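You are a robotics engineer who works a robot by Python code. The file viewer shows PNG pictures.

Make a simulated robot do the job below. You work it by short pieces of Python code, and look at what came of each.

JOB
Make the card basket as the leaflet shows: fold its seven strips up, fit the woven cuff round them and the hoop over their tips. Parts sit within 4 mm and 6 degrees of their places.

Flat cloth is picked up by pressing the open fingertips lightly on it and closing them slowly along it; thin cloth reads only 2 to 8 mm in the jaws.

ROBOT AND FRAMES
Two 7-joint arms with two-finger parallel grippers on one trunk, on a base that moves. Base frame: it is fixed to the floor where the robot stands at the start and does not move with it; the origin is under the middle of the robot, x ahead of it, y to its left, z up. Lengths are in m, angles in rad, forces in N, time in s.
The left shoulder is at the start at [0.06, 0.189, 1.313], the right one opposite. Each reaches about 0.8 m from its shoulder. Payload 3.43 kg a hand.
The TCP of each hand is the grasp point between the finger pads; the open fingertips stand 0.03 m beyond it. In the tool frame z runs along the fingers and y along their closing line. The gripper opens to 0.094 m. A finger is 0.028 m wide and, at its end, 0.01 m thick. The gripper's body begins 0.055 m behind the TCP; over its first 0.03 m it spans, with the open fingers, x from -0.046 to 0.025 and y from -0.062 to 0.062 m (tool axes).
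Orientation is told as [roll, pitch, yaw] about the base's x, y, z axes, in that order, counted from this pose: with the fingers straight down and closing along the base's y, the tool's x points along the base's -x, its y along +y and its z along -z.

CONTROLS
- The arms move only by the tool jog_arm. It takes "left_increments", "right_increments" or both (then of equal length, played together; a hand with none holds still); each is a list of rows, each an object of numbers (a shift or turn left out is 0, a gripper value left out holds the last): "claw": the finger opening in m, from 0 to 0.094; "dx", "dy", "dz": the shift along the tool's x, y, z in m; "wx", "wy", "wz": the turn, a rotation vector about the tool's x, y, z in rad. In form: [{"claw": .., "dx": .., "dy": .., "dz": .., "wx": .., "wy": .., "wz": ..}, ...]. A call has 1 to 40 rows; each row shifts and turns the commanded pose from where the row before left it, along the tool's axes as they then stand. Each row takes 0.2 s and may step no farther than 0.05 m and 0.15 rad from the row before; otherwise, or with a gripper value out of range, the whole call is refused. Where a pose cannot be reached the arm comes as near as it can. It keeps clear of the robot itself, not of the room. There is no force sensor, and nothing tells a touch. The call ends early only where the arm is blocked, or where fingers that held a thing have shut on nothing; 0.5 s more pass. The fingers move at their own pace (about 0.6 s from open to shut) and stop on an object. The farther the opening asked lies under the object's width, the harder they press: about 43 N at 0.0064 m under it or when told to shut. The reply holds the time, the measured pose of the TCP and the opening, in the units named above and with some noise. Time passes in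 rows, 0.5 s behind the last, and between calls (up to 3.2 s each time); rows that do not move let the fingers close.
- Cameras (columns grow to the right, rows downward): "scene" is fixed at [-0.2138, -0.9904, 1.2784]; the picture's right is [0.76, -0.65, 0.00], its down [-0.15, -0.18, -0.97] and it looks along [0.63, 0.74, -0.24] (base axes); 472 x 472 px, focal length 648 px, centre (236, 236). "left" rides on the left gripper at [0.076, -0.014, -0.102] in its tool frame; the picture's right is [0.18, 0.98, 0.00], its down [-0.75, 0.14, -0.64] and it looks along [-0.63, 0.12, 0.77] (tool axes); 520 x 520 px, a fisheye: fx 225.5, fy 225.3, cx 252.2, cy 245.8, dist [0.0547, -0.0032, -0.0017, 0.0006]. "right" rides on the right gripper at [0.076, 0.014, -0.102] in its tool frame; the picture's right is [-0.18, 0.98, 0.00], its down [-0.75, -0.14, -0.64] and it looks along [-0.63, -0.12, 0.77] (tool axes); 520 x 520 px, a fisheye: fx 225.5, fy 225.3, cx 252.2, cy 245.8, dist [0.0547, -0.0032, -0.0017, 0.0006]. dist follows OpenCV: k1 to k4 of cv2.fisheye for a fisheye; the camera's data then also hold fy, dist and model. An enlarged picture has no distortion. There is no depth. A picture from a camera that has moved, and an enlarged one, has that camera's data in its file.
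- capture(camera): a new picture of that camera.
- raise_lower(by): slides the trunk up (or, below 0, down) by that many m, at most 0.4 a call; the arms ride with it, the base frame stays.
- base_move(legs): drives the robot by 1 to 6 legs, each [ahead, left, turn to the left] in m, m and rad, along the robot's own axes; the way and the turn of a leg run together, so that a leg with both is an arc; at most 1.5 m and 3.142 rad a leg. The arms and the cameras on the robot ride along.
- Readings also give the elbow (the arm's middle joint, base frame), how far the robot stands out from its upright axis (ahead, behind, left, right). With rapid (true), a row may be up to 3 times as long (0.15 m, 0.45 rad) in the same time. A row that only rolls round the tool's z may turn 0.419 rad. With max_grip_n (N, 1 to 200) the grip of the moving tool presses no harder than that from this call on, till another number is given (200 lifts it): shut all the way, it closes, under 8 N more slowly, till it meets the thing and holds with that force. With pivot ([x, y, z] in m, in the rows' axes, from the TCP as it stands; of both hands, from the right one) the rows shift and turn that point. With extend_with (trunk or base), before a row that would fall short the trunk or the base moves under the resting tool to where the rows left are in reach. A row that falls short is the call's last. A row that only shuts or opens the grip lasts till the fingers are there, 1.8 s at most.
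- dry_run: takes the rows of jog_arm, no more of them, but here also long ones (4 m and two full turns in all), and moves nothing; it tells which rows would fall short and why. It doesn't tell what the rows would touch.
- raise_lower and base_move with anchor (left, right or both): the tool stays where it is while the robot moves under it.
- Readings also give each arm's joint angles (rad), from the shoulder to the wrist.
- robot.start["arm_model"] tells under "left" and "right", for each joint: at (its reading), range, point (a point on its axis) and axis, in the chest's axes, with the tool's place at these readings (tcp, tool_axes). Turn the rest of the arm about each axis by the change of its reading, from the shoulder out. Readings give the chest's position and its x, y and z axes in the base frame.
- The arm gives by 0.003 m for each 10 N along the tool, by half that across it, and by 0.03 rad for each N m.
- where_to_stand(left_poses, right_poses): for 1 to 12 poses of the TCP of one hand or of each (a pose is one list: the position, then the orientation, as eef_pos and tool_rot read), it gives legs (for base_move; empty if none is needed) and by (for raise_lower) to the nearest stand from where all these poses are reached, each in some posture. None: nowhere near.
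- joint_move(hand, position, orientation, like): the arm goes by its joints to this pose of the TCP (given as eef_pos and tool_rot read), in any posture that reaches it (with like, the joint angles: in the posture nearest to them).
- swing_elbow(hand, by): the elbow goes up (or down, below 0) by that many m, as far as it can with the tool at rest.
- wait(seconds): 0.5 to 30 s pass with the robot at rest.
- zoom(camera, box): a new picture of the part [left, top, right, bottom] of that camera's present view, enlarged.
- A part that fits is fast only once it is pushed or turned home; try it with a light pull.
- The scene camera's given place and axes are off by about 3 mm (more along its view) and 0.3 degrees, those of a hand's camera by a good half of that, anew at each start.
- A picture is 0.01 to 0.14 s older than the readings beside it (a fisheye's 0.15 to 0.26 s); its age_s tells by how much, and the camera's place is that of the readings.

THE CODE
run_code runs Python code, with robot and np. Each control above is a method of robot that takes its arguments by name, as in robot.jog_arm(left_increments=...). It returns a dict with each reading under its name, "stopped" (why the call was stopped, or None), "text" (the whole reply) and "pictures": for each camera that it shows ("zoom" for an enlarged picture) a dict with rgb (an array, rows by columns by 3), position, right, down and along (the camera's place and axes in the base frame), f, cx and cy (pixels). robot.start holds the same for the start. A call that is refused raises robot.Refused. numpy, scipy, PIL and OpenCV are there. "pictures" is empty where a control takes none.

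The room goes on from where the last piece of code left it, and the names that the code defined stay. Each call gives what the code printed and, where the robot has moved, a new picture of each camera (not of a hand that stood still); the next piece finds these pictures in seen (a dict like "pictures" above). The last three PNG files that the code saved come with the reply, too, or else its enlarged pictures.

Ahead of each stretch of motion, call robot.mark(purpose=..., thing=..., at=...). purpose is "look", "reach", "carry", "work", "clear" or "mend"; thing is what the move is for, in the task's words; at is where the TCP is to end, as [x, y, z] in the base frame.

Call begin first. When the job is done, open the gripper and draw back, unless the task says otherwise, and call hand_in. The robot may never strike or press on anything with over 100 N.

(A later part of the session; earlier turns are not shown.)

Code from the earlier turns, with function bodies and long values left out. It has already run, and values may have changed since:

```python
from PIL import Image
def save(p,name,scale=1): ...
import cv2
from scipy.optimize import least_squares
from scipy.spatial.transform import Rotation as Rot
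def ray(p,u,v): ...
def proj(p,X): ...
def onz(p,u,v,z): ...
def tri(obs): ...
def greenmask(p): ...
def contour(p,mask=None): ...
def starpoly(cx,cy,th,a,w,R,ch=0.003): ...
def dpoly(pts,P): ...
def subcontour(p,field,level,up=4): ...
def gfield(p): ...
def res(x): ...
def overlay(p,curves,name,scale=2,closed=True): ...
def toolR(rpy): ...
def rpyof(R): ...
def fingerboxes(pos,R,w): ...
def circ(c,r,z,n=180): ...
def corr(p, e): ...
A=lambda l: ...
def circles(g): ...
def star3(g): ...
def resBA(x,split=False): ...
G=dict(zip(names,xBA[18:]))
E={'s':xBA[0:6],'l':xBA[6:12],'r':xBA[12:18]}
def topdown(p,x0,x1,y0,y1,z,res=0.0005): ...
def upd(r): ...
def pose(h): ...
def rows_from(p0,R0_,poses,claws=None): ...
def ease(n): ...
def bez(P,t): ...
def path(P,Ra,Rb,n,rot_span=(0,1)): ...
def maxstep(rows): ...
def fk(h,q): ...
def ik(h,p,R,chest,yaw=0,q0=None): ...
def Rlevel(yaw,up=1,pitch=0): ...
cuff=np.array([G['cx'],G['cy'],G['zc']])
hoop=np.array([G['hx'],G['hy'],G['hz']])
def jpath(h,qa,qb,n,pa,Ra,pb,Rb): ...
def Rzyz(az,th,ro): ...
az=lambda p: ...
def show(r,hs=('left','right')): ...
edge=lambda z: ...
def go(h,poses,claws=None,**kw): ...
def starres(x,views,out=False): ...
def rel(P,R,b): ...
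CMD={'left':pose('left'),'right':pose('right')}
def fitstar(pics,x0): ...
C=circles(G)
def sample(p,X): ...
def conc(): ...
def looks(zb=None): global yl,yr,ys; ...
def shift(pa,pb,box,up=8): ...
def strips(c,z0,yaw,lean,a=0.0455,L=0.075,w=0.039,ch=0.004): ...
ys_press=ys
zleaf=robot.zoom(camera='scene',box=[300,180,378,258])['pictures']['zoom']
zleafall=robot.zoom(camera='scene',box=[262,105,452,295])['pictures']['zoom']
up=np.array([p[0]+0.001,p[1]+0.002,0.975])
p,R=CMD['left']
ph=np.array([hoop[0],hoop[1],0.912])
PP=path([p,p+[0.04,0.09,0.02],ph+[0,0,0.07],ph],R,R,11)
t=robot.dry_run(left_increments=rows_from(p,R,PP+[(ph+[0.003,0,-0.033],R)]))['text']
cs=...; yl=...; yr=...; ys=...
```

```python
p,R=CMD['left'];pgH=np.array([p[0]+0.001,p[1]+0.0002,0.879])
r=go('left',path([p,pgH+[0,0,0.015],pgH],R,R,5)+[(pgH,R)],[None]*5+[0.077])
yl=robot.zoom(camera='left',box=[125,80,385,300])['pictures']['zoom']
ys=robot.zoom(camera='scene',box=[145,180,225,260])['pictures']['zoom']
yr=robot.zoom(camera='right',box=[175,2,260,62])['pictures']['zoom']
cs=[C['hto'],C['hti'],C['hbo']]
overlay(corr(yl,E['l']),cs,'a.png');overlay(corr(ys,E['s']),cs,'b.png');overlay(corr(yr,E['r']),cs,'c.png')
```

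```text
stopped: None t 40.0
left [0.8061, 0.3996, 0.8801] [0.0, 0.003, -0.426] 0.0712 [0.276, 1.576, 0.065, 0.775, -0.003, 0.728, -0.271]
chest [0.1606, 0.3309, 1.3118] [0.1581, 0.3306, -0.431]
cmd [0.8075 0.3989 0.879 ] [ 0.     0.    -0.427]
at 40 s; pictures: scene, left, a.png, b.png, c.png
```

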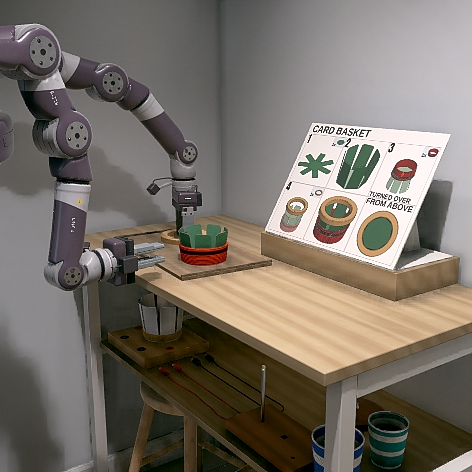

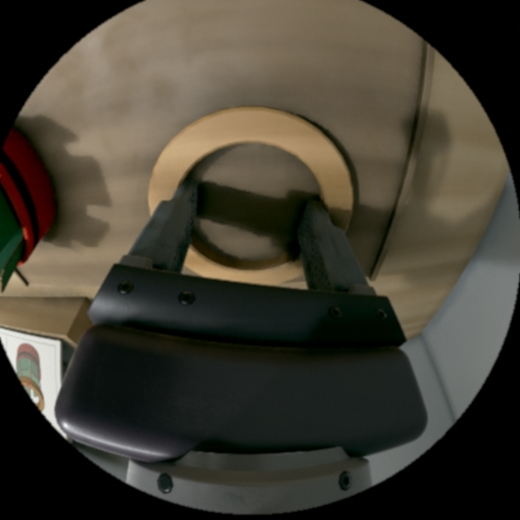

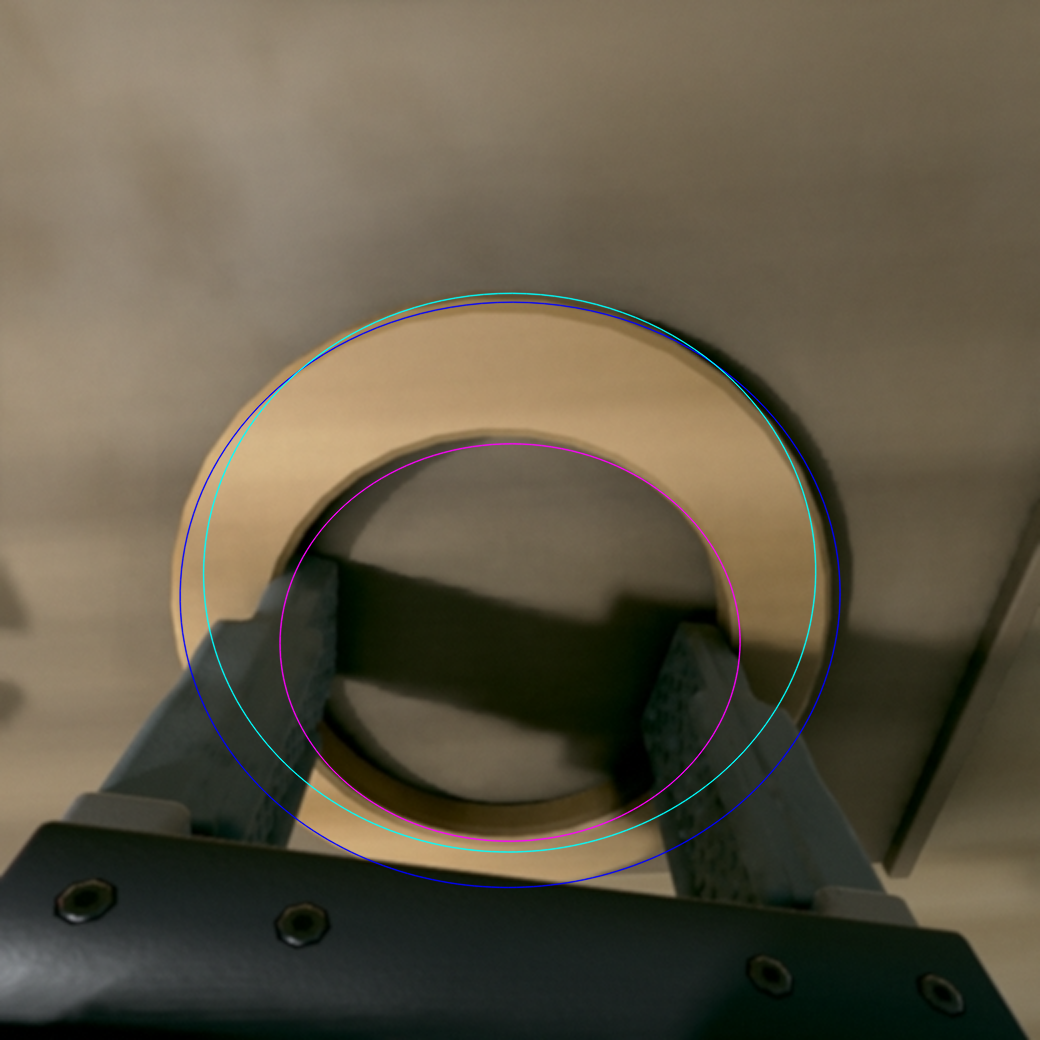

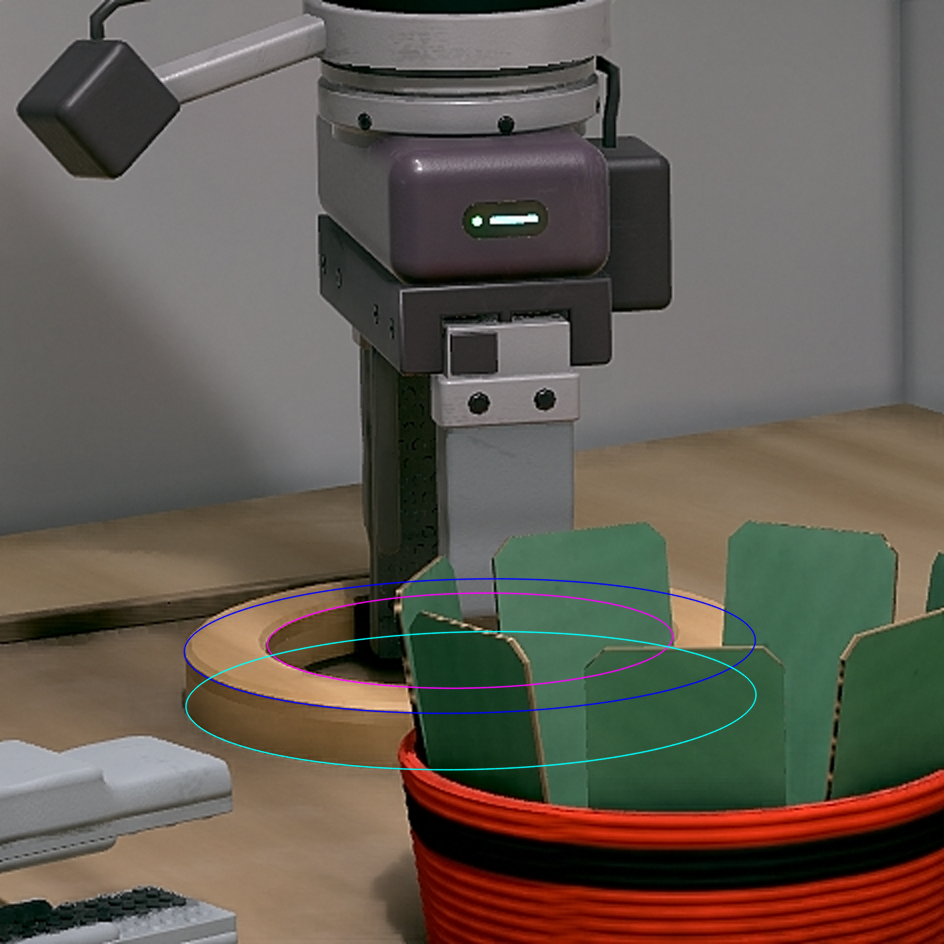

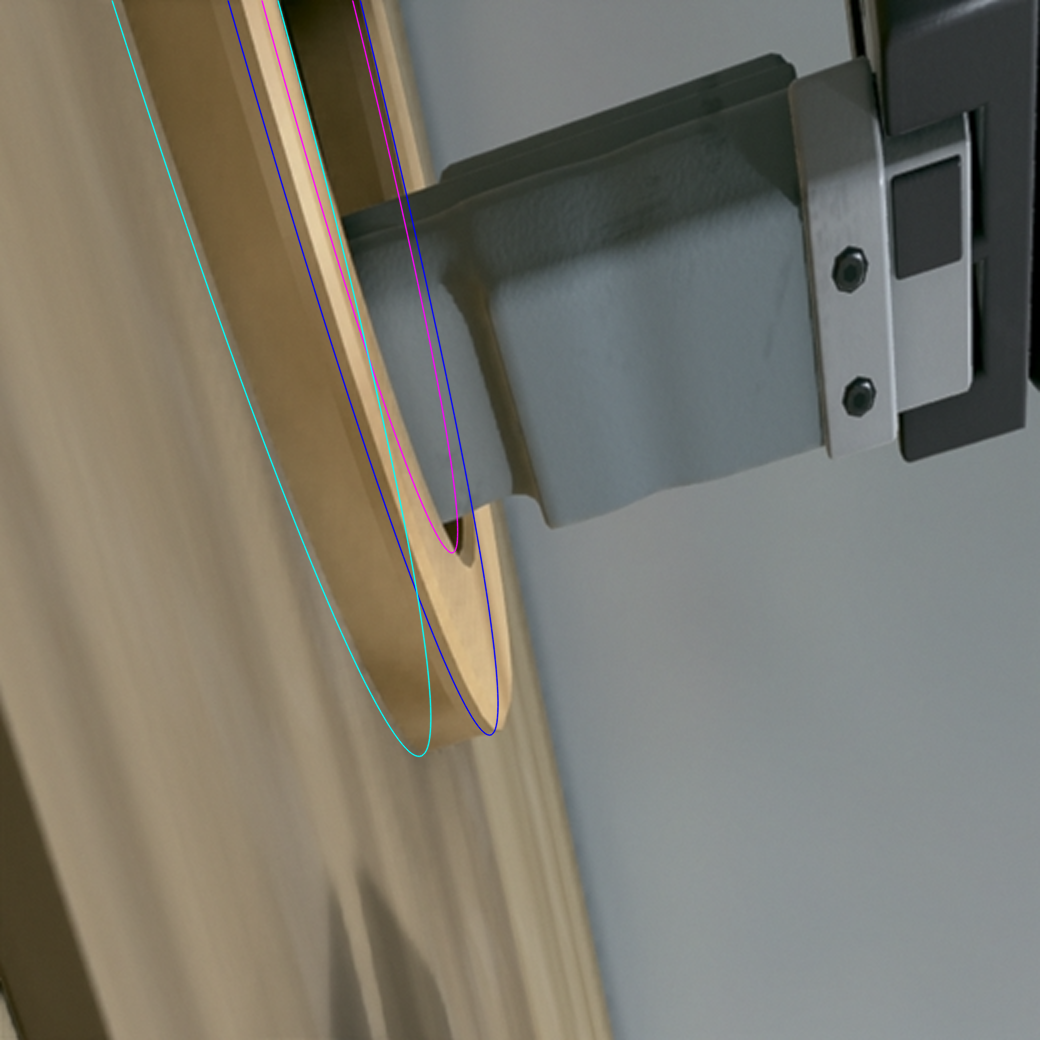

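```python
yl_grip=yl
p,R=CMD['left'];pt=np.array([0.7208,0.2061,0.964])
PP=path([p,p+[0,0,0.15],pt+[0.01,0.02,0.05],pt],R,R,15)
print([(round(float(np.linalg.norm(q[:2]-pt[:2])),3),round(float(q[2]-0.0302),3)) for q,_ in PP])
assert all(q[2]-0.0302>0.932 for q,_ in PP if np.linalg.norm(q[:2]-pt[:2])<0.15)
robot.mark(purpose='carry',thing='hoop',at=[float(pt[0]),float(pt[1]),0.945])
r=go('left',PP,[0.080]+[None]*14)
looks()
```

```text
[(0.211, 0.863), (0.208, 0.881), (0.202, 0.902), (0.19, 0.922), (0.174, 0.94), (0.152, 0.954), (0.127, 0.963), (0.101, 0.968), (0.075, 0.968), (0.052, 0.965), (0.032, 0.959), (0.018, 0.952), (0.008, 0.945), (0.003, 0.938), (0.0, 0.934)]
stopped: None t 43.3
left [0.7179, 0.2049, 0.9649] [0.0, 0.002, -0.426] 0.0717 [-0.141, 1.213, 0.182, 1.082, -0.003, 0.665, 0.145]
chest [0.1596, 0.3297, 1.3133] [0.1581, 0.3306, -0.431]
cmd [0.7208 0.2061 0.964 ] [ 0.     0.    -0.427]
at 43 s; pictures: scene, left, a.png, b.png, c.png
```

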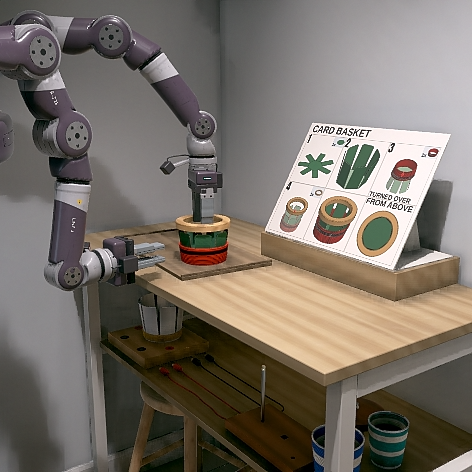

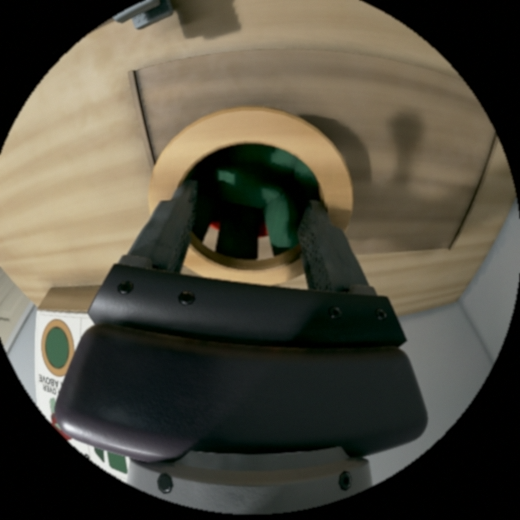

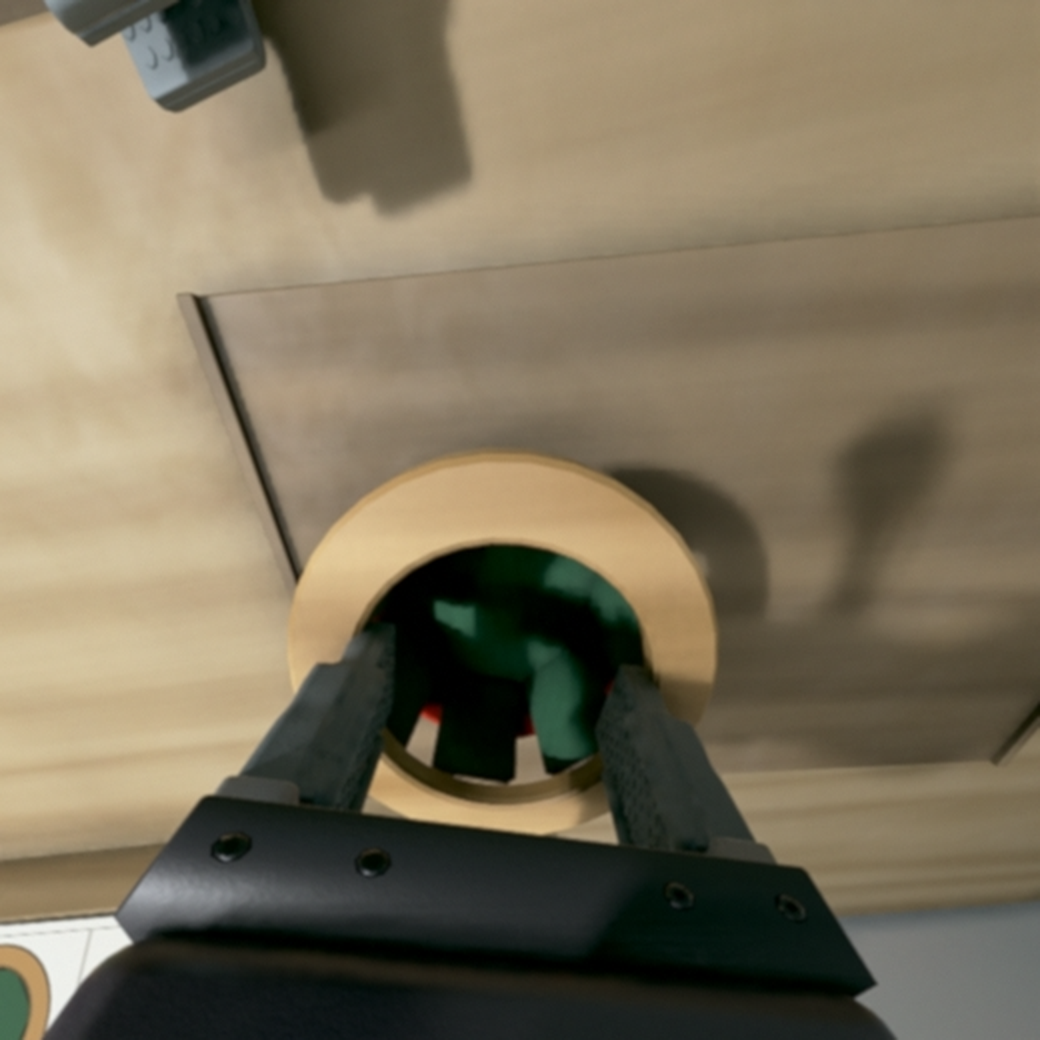

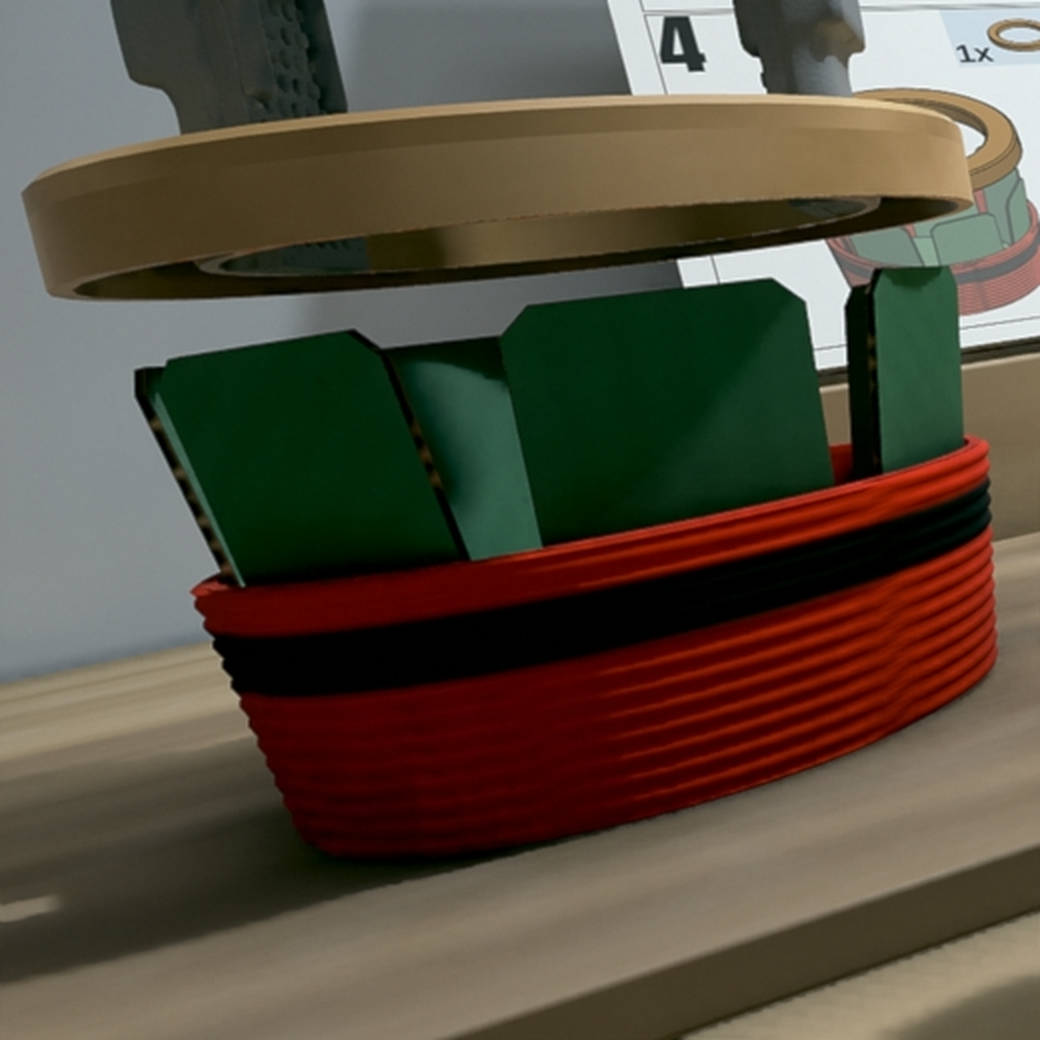

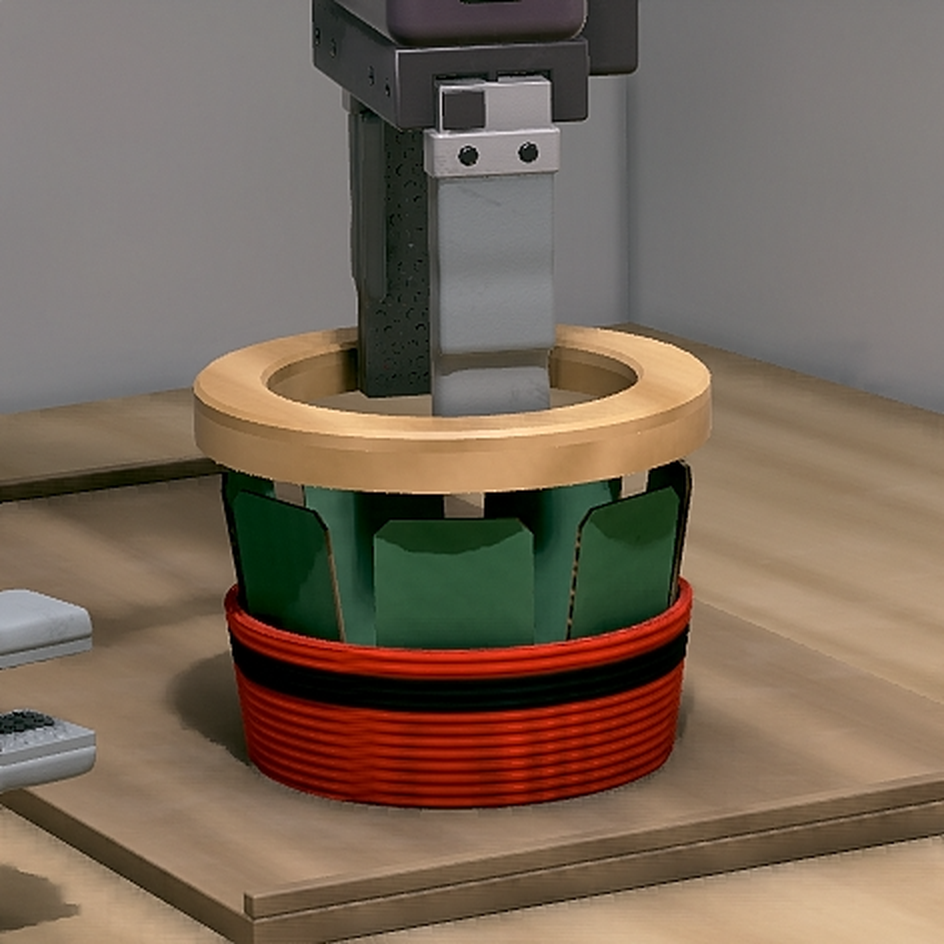

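```python
def unrot(l): return A([(1040-y,x) for x,y in l])
def bearing(p,pts):
    d=ray(p,*pts.T);a=np.arctan2(d[:,1],d[:,0]);return a.mean(),abs(a[0]-a[1])/2
def centre(ps,a1,pr,a2):
    u=np.array([np.cos(a1[0]),np.sin(a1[0])]);v=np.array([np.cos(a2[0]),np.sin(a2[0])])
    t=np.linalg.solve(np.c_[u,-v],pr['position'][:2]-ps['position'][:2]);return ps['position'][:2]+t[0]*u,t[0]*np.sin(a1[1]),t[1]*np.sin(a2[1])
ps,pr=corr(ys,E['s']),corr(yr,E['r'])
ch_=centre(ps,bearing(ps,A([(194,395),(712,385)])),pr,bearing(pr,unrot([(46,293),(973,205)])))
cc_=centre(ps,bearing(ps,A([(224,602),(693,594)])),pr,bearing(pr,unrot([(193,593),(990,448)])))
print(ch_,cc_,cc_[0]-ch_[0])
overlay(pr,[circ(ch_[0],G['hro'],0.934),circ(cc_[0],G['rto'],0.89),circ(ch_[0],0.063,0.934),circ(ch_[0],0.048,0.936),*strips(cc_[0],0.8496,0.0,0.14)],'a.png')
# leaflet: plane from its corners, then rectify the finished-basket panel
pa=corr(zleafall,E['s']);cor=A([(251,88),(937,144),(655,821),(15,625)])
def lres(x):
    Rm=Rot.from_euler('ZY',x[3:5]).as_matrix();W=0.42;H=x[5]
    P=x[:3]+np.array([[0,0,H],[0,-W,H],[0,-W,0],[0,0,0]])@Rm.T;return (proj(pa,P)-cor).ravel()
sl=least_squares(lres,[0.88,0.16,0.9,-0.1,0.4,0.3]);print(sl.x,sl.fun)
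Rm=Rot.from_euler('ZY',sl.x[3:5]).as_matrix();us=np.arange(0.135,0.285,0.00015);vs=np.arange(0.15,0,-0.00015)
U,V=np.meshgrid(us,vs);X=sl.x[:3]+np.stack([0*U,-U,V],-1)@Rm.T
uv=(proj(corr(zleaf,E['s']),X)-0.5).astype(np.float32);leaf=cv2.remap(np.ascontiguousarray(zleaf['rgb']).astype(np.uint8),uv[...,0],uv[...,1],cv2.INTER_CUBIC);Image.fromarray(leaf).save('b.png')
```

```text
(array([0.7192, 0.2055]), np.float64(0.06543210083577866), np.float64(0.06518204854476638)) (array([0.7191, 0.2043]), np.float64(0.05970729364037972), np.float64(0.05933146411491104)) [-0.0001 -0.0012]
[ 0.8832  0.1624  0.902  -0.0988  0.516   0.3022] [-0.4123 -0.0396  0.3938  0.0532 -0.356  -0.2338  0.3674  0.2669]
at 43 s; pictures: a.png, b.png
```

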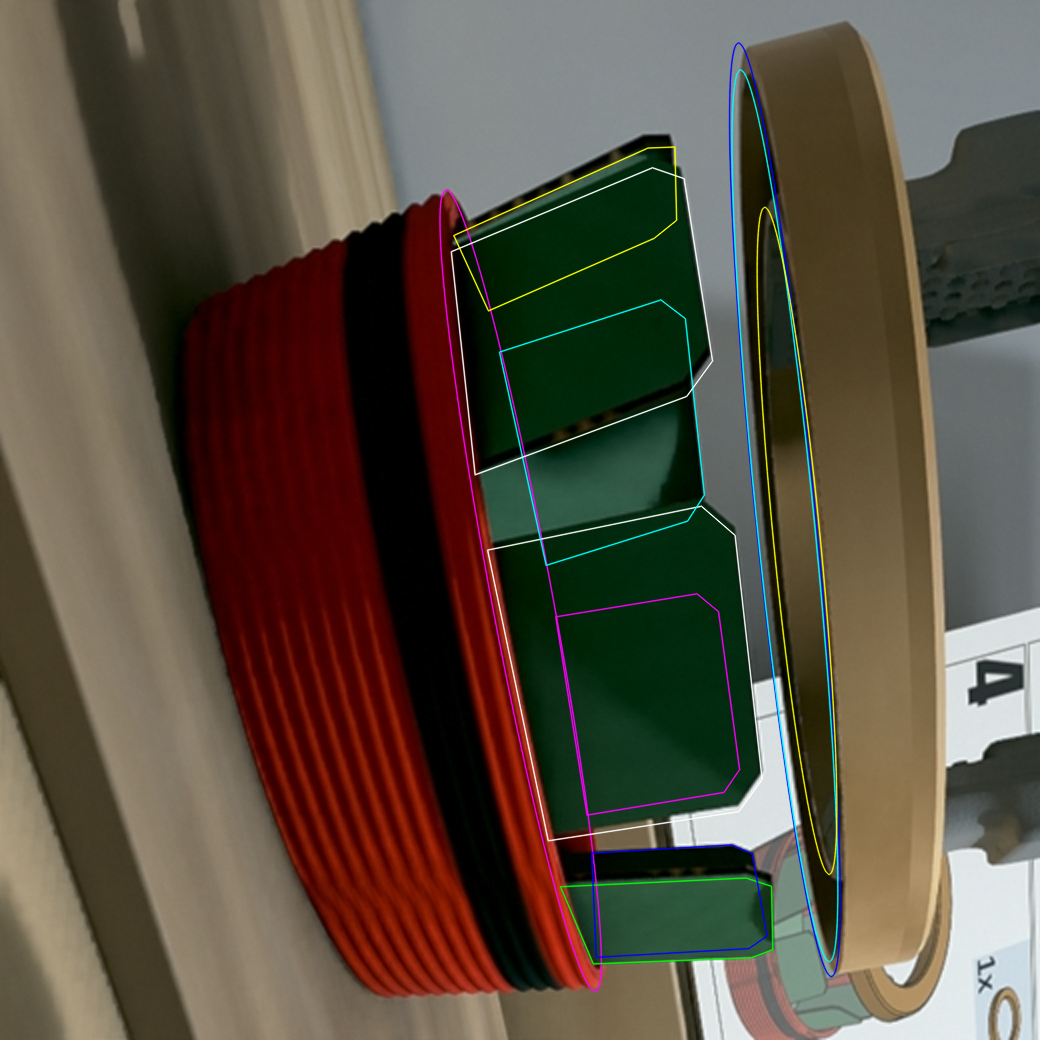

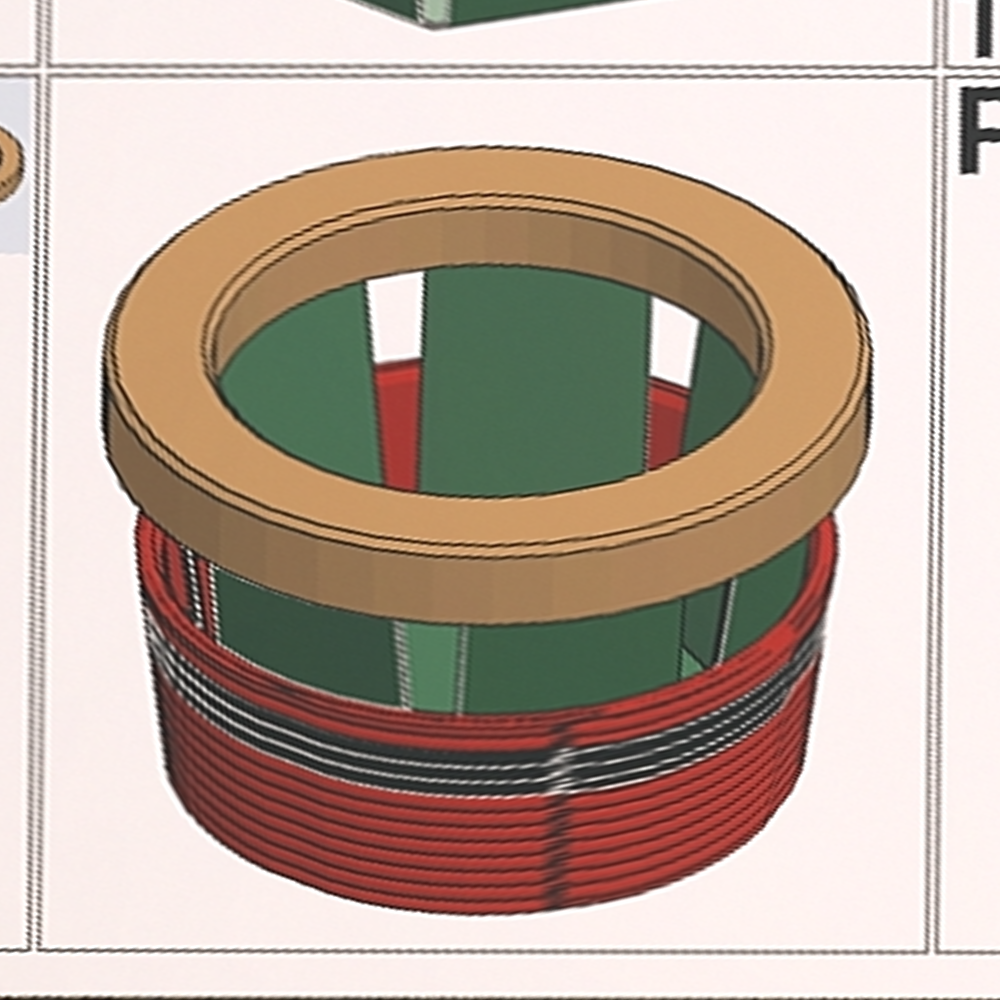

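```python
p,R=CMD['left'];p1=np.array([p[0],p[1]-0.001,0.948])
r=go('left',path([p,[p1[0],p1[1],0.958],p1],R,R,6))
looks()
```

```text
stopped: None t 47.0
left [0.7167, 0.2039, 0.949] [0.0, 0.002, -0.426] 0.0716 [-0.141, 1.257, 0.182, 1.049, -0.003, 0.654, 0.145]
chest [0.1595, 0.3298, 1.3133] [0.1581, 0.3306, -0.431]
cmd [0.7208 0.2051 0.948 ] [ 0.     0.    -0.427]
at 47 s; pictures: scene, left, a.png, b.png, c.png
```

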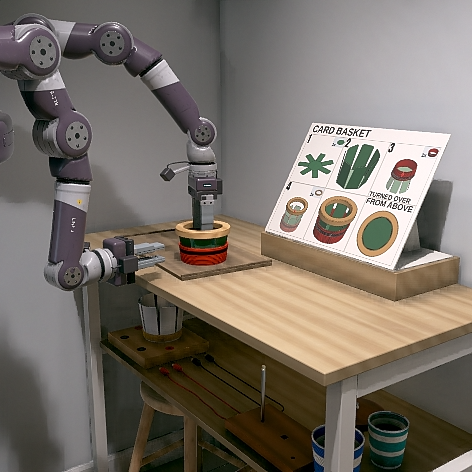

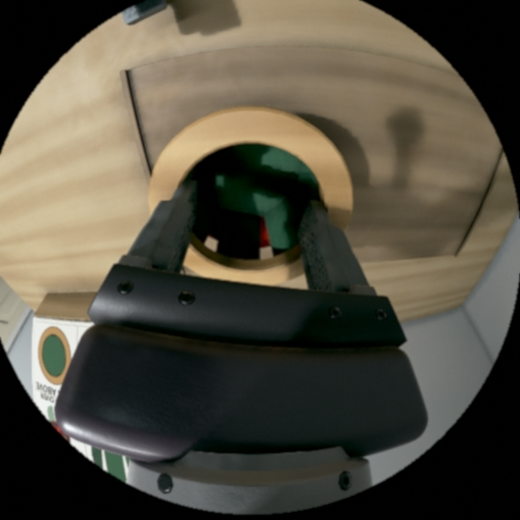

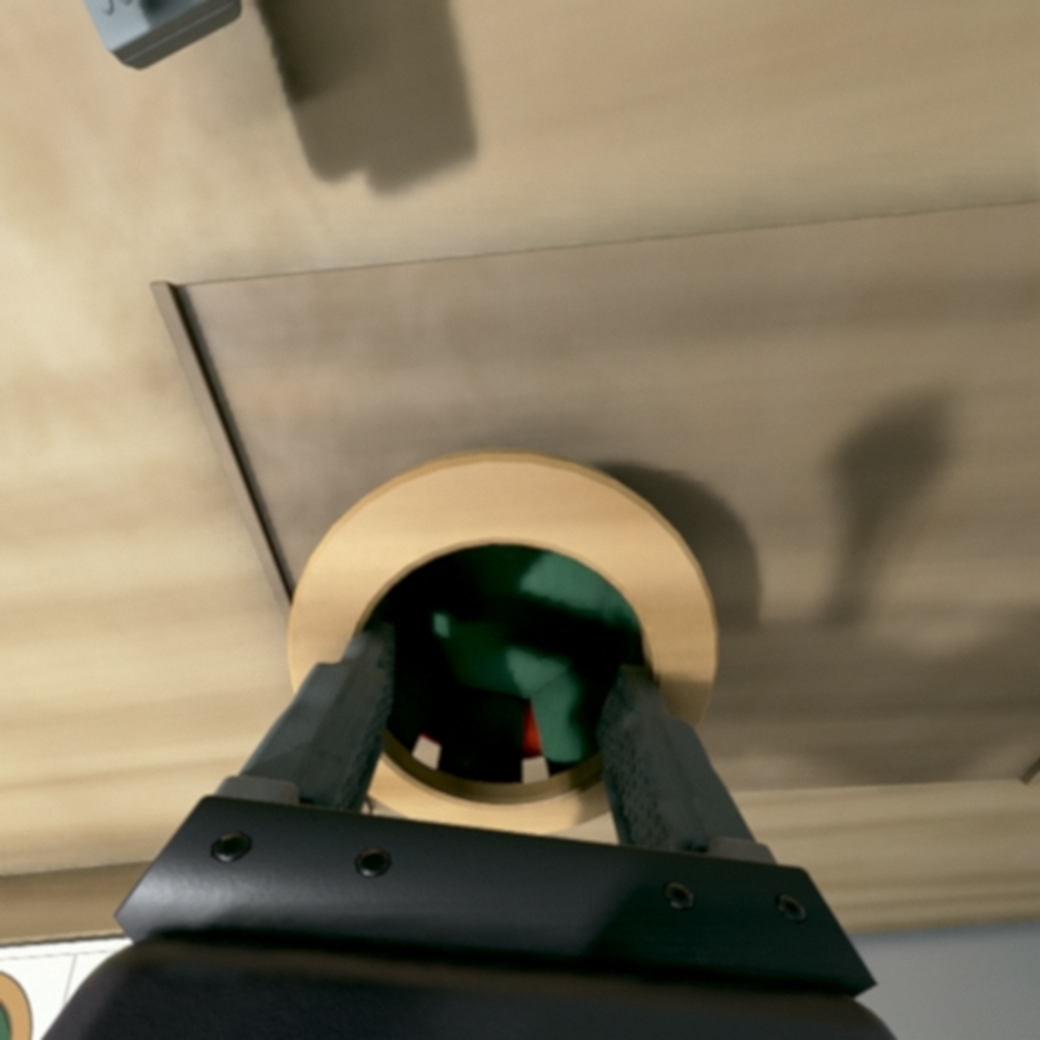

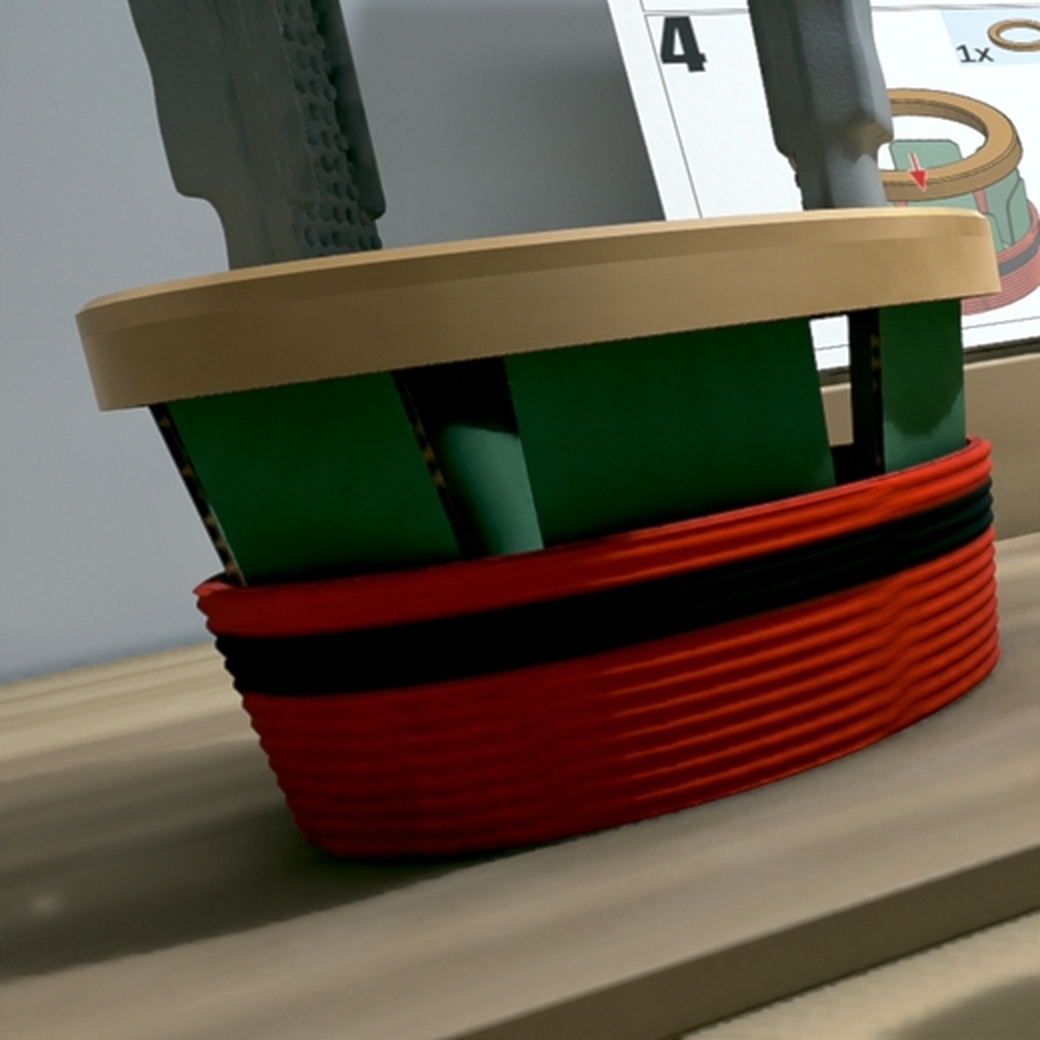

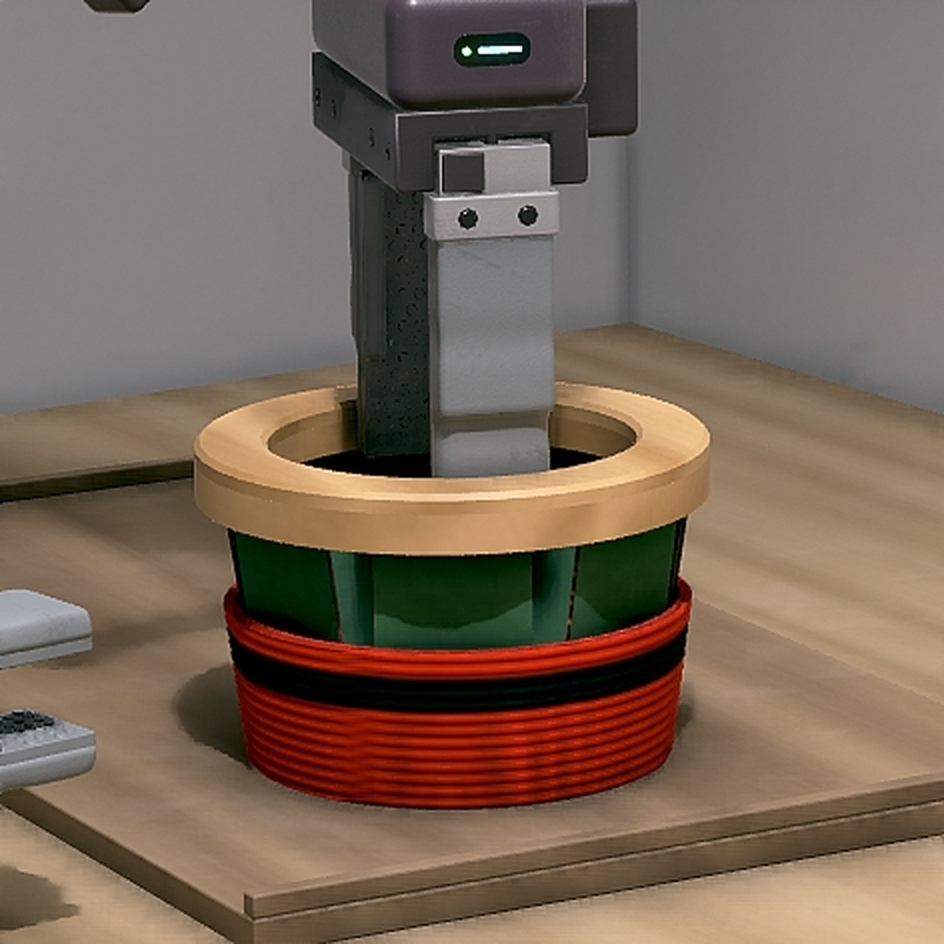

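```python
ys_in,yr_in,yl_in=ys,yr,yl
p,R=CMD['left'];p2=np.array([p[0]+0.0004,p[1],0.937])
robot.mark(purpose='work',thing='hoop, pressed home over the strip tips',at=[float(p2[0]),float(p2[1]),0.9435])
r=go('left',path([p,p2],R,R,6))
looks()
Jz=(proj(ys,[0.68,0.15,0.92])-proj(ys,[0.68,0.15,0.91]))[1]/0.01
def moved(a,b):
    for n,box in (('hand',(420,140,565,245)),('hoop',(190,470,715,560)),('cuff',(235,650,685,790))):
        sv,v=shift(a,b,box);print(n,sv,round(v,3),'dz',round(sv[1]/Jz,4))
moved(ys_in,ys)
c_=cc_[0];overlay(corr(ys,E['s']),[circ(c_,0.0655,0.9141),circ(c_,0.064,0.9295),circ(c_,0.0542,0.8488),circ(c_,0.0597,0.890)],'c.png')
```

```text
stopped: None t 48.5
left [0.7183, 0.2041, 0.9451] [-0.002, 0.005, -0.426] 0.0716 [-0.14, 1.288, 0.168, 1.016, 0.003, 0.674, 0.136]
chest [0.1571, 0.3309, 1.3131] [0.1581, 0.3307, -0.431]
cmd [0.7212 0.2051 0.937 ] [ 0.     0.    -0.427]
hand [3.5 8.5] 0.951 dz -0.0043
hoop [2.5 8. ] 0.961 dz -0.004
cuff [0.  0.5] 0.977 dz -0.0003
at 49 s; pictures: scene, left, a.png, b.png, c.png
```

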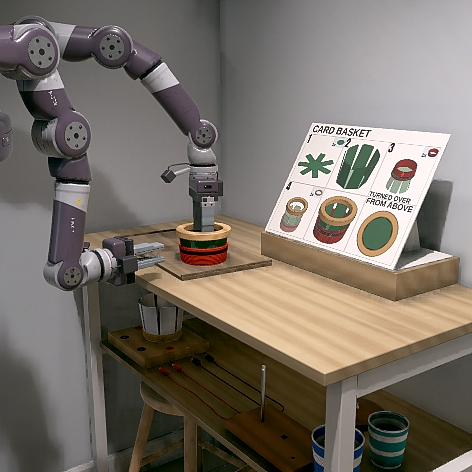

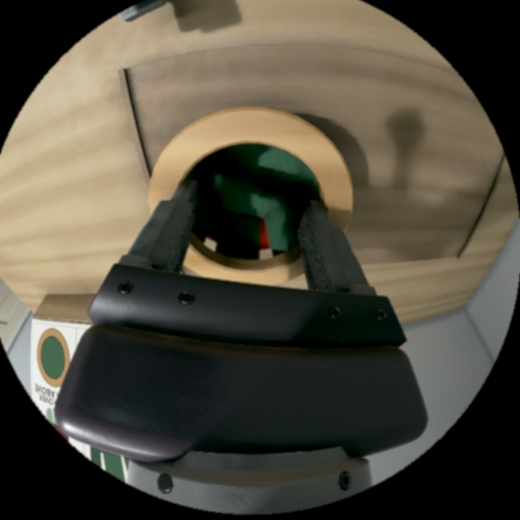

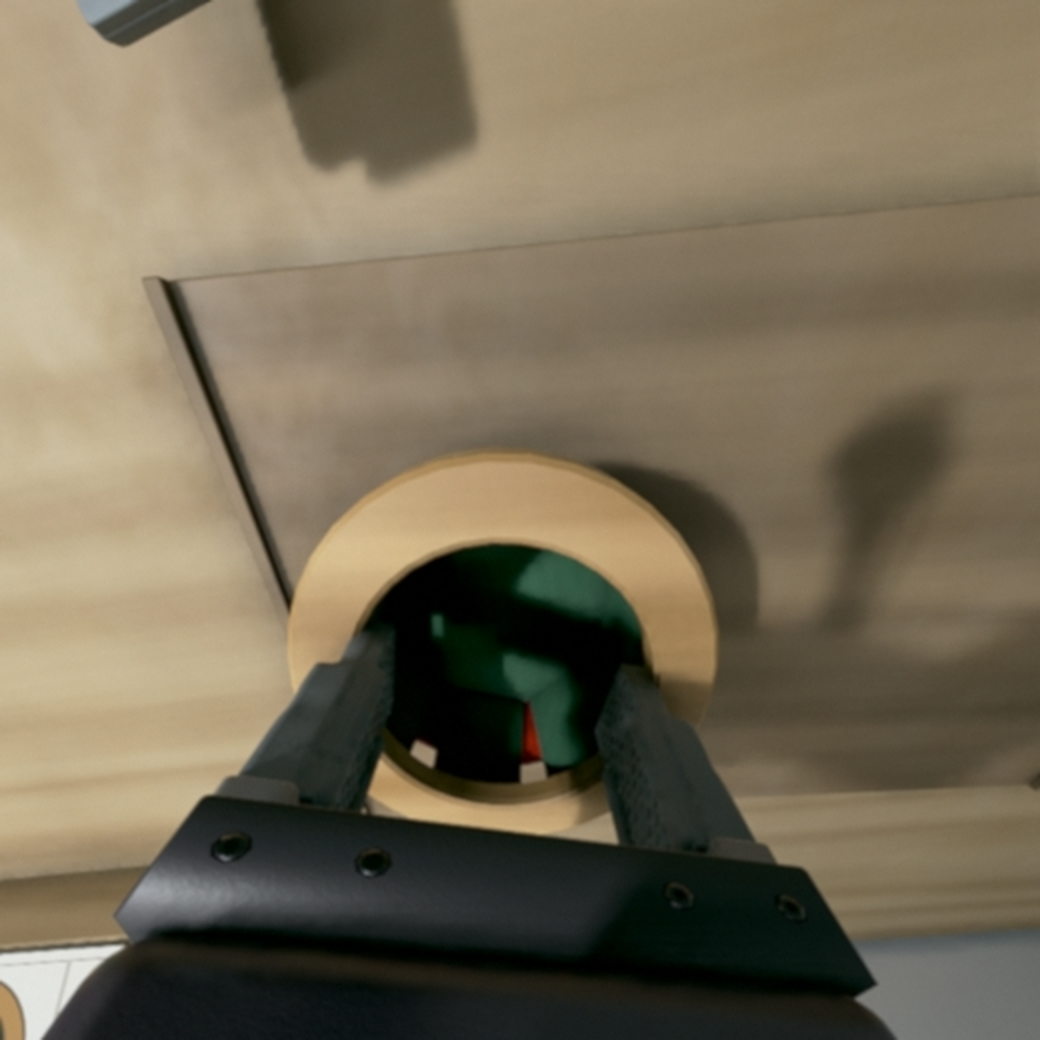

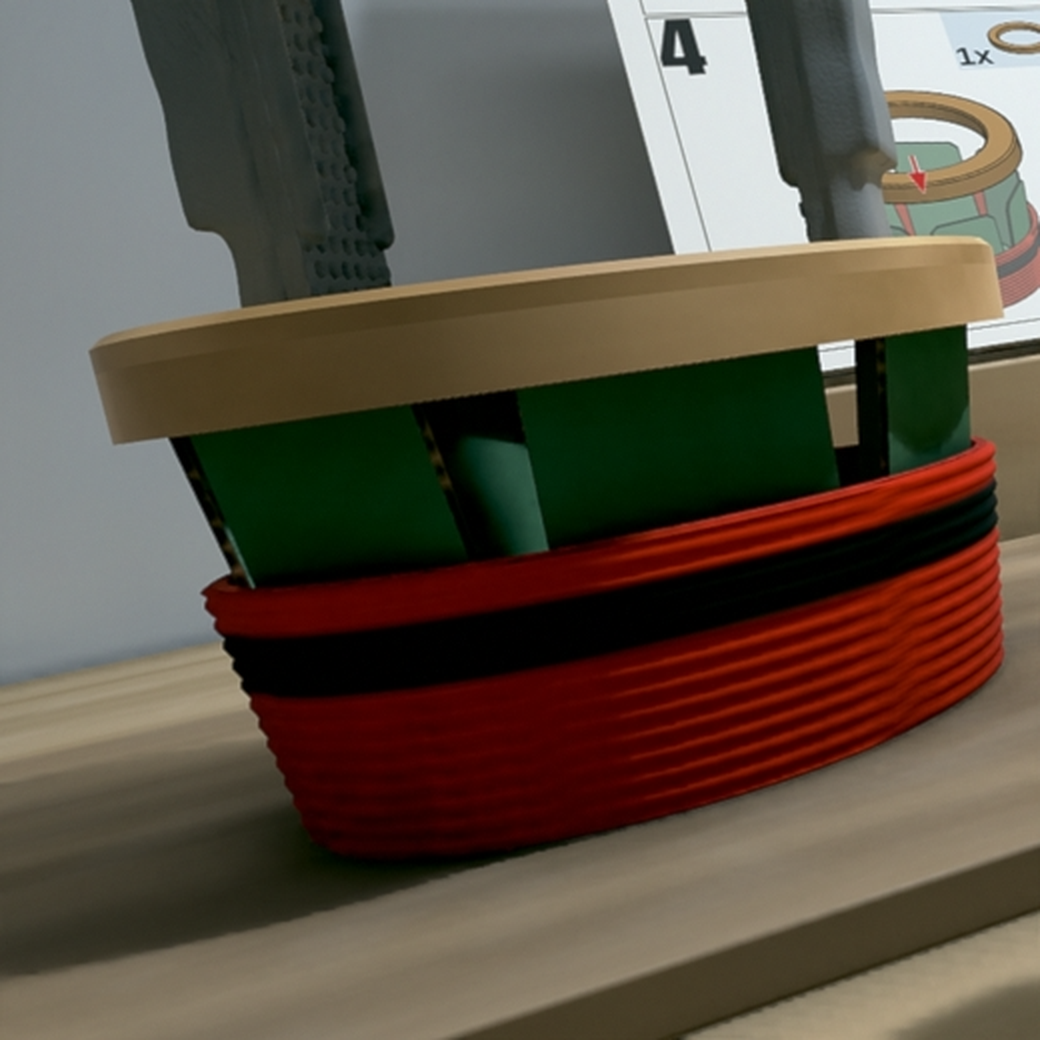

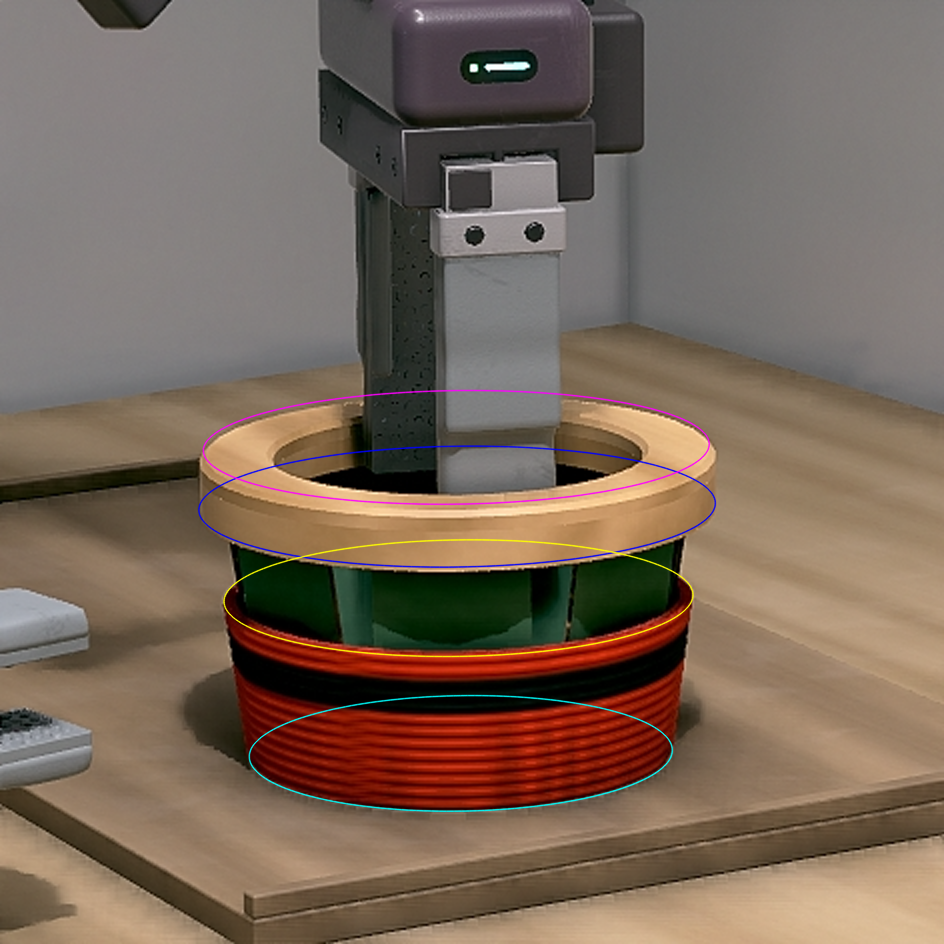

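```python
ys_home,yr_home=ys,yr
p,R=CMD['left'];p3=np.array([p[0],p[1],0.951])
robot.mark(purpose='work',thing='hoop and cuff, tried with a light pull',at=[float(v) for v in p3])
r=go('left',path([p,p3],R,R,5))
looks()
def moved(a,b):
    for n,box in (('hand',(425,155,570,260)),('hoop',(195,485,720,577)),('cuff',(245,645,675,780))):
        sv,v=shift(a,b,box);print(n,sv,round(v,3),'dz',round(sv[1]/Jz,4))
moved(ys_home,ys)
```

```text
stopped: None t 49.9
left [0.7186, 0.204, 0.9527] [0.002, 0.003, -0.427] 0.0716 [-0.14, 1.251, 0.182, 1.049, -0.003, 0.66, 0.143]
chest [0.1599, 0.3303, 1.3132] [0.1582, 0.3306, -0.431]
cmd [0.7212 0.2051 0.951 ] [ 0.     0.    -0.427]
hand [ -1.5 -13.5] 0.952 dz 0.0068
hoop [ -1.5 -13. ] 0.963 dz 0.0065
cuff [ 0.5 -0.5] 0.975 dz 0.0003
at 50 s; pictures: scene, left, a.png, b.png, c.png
```

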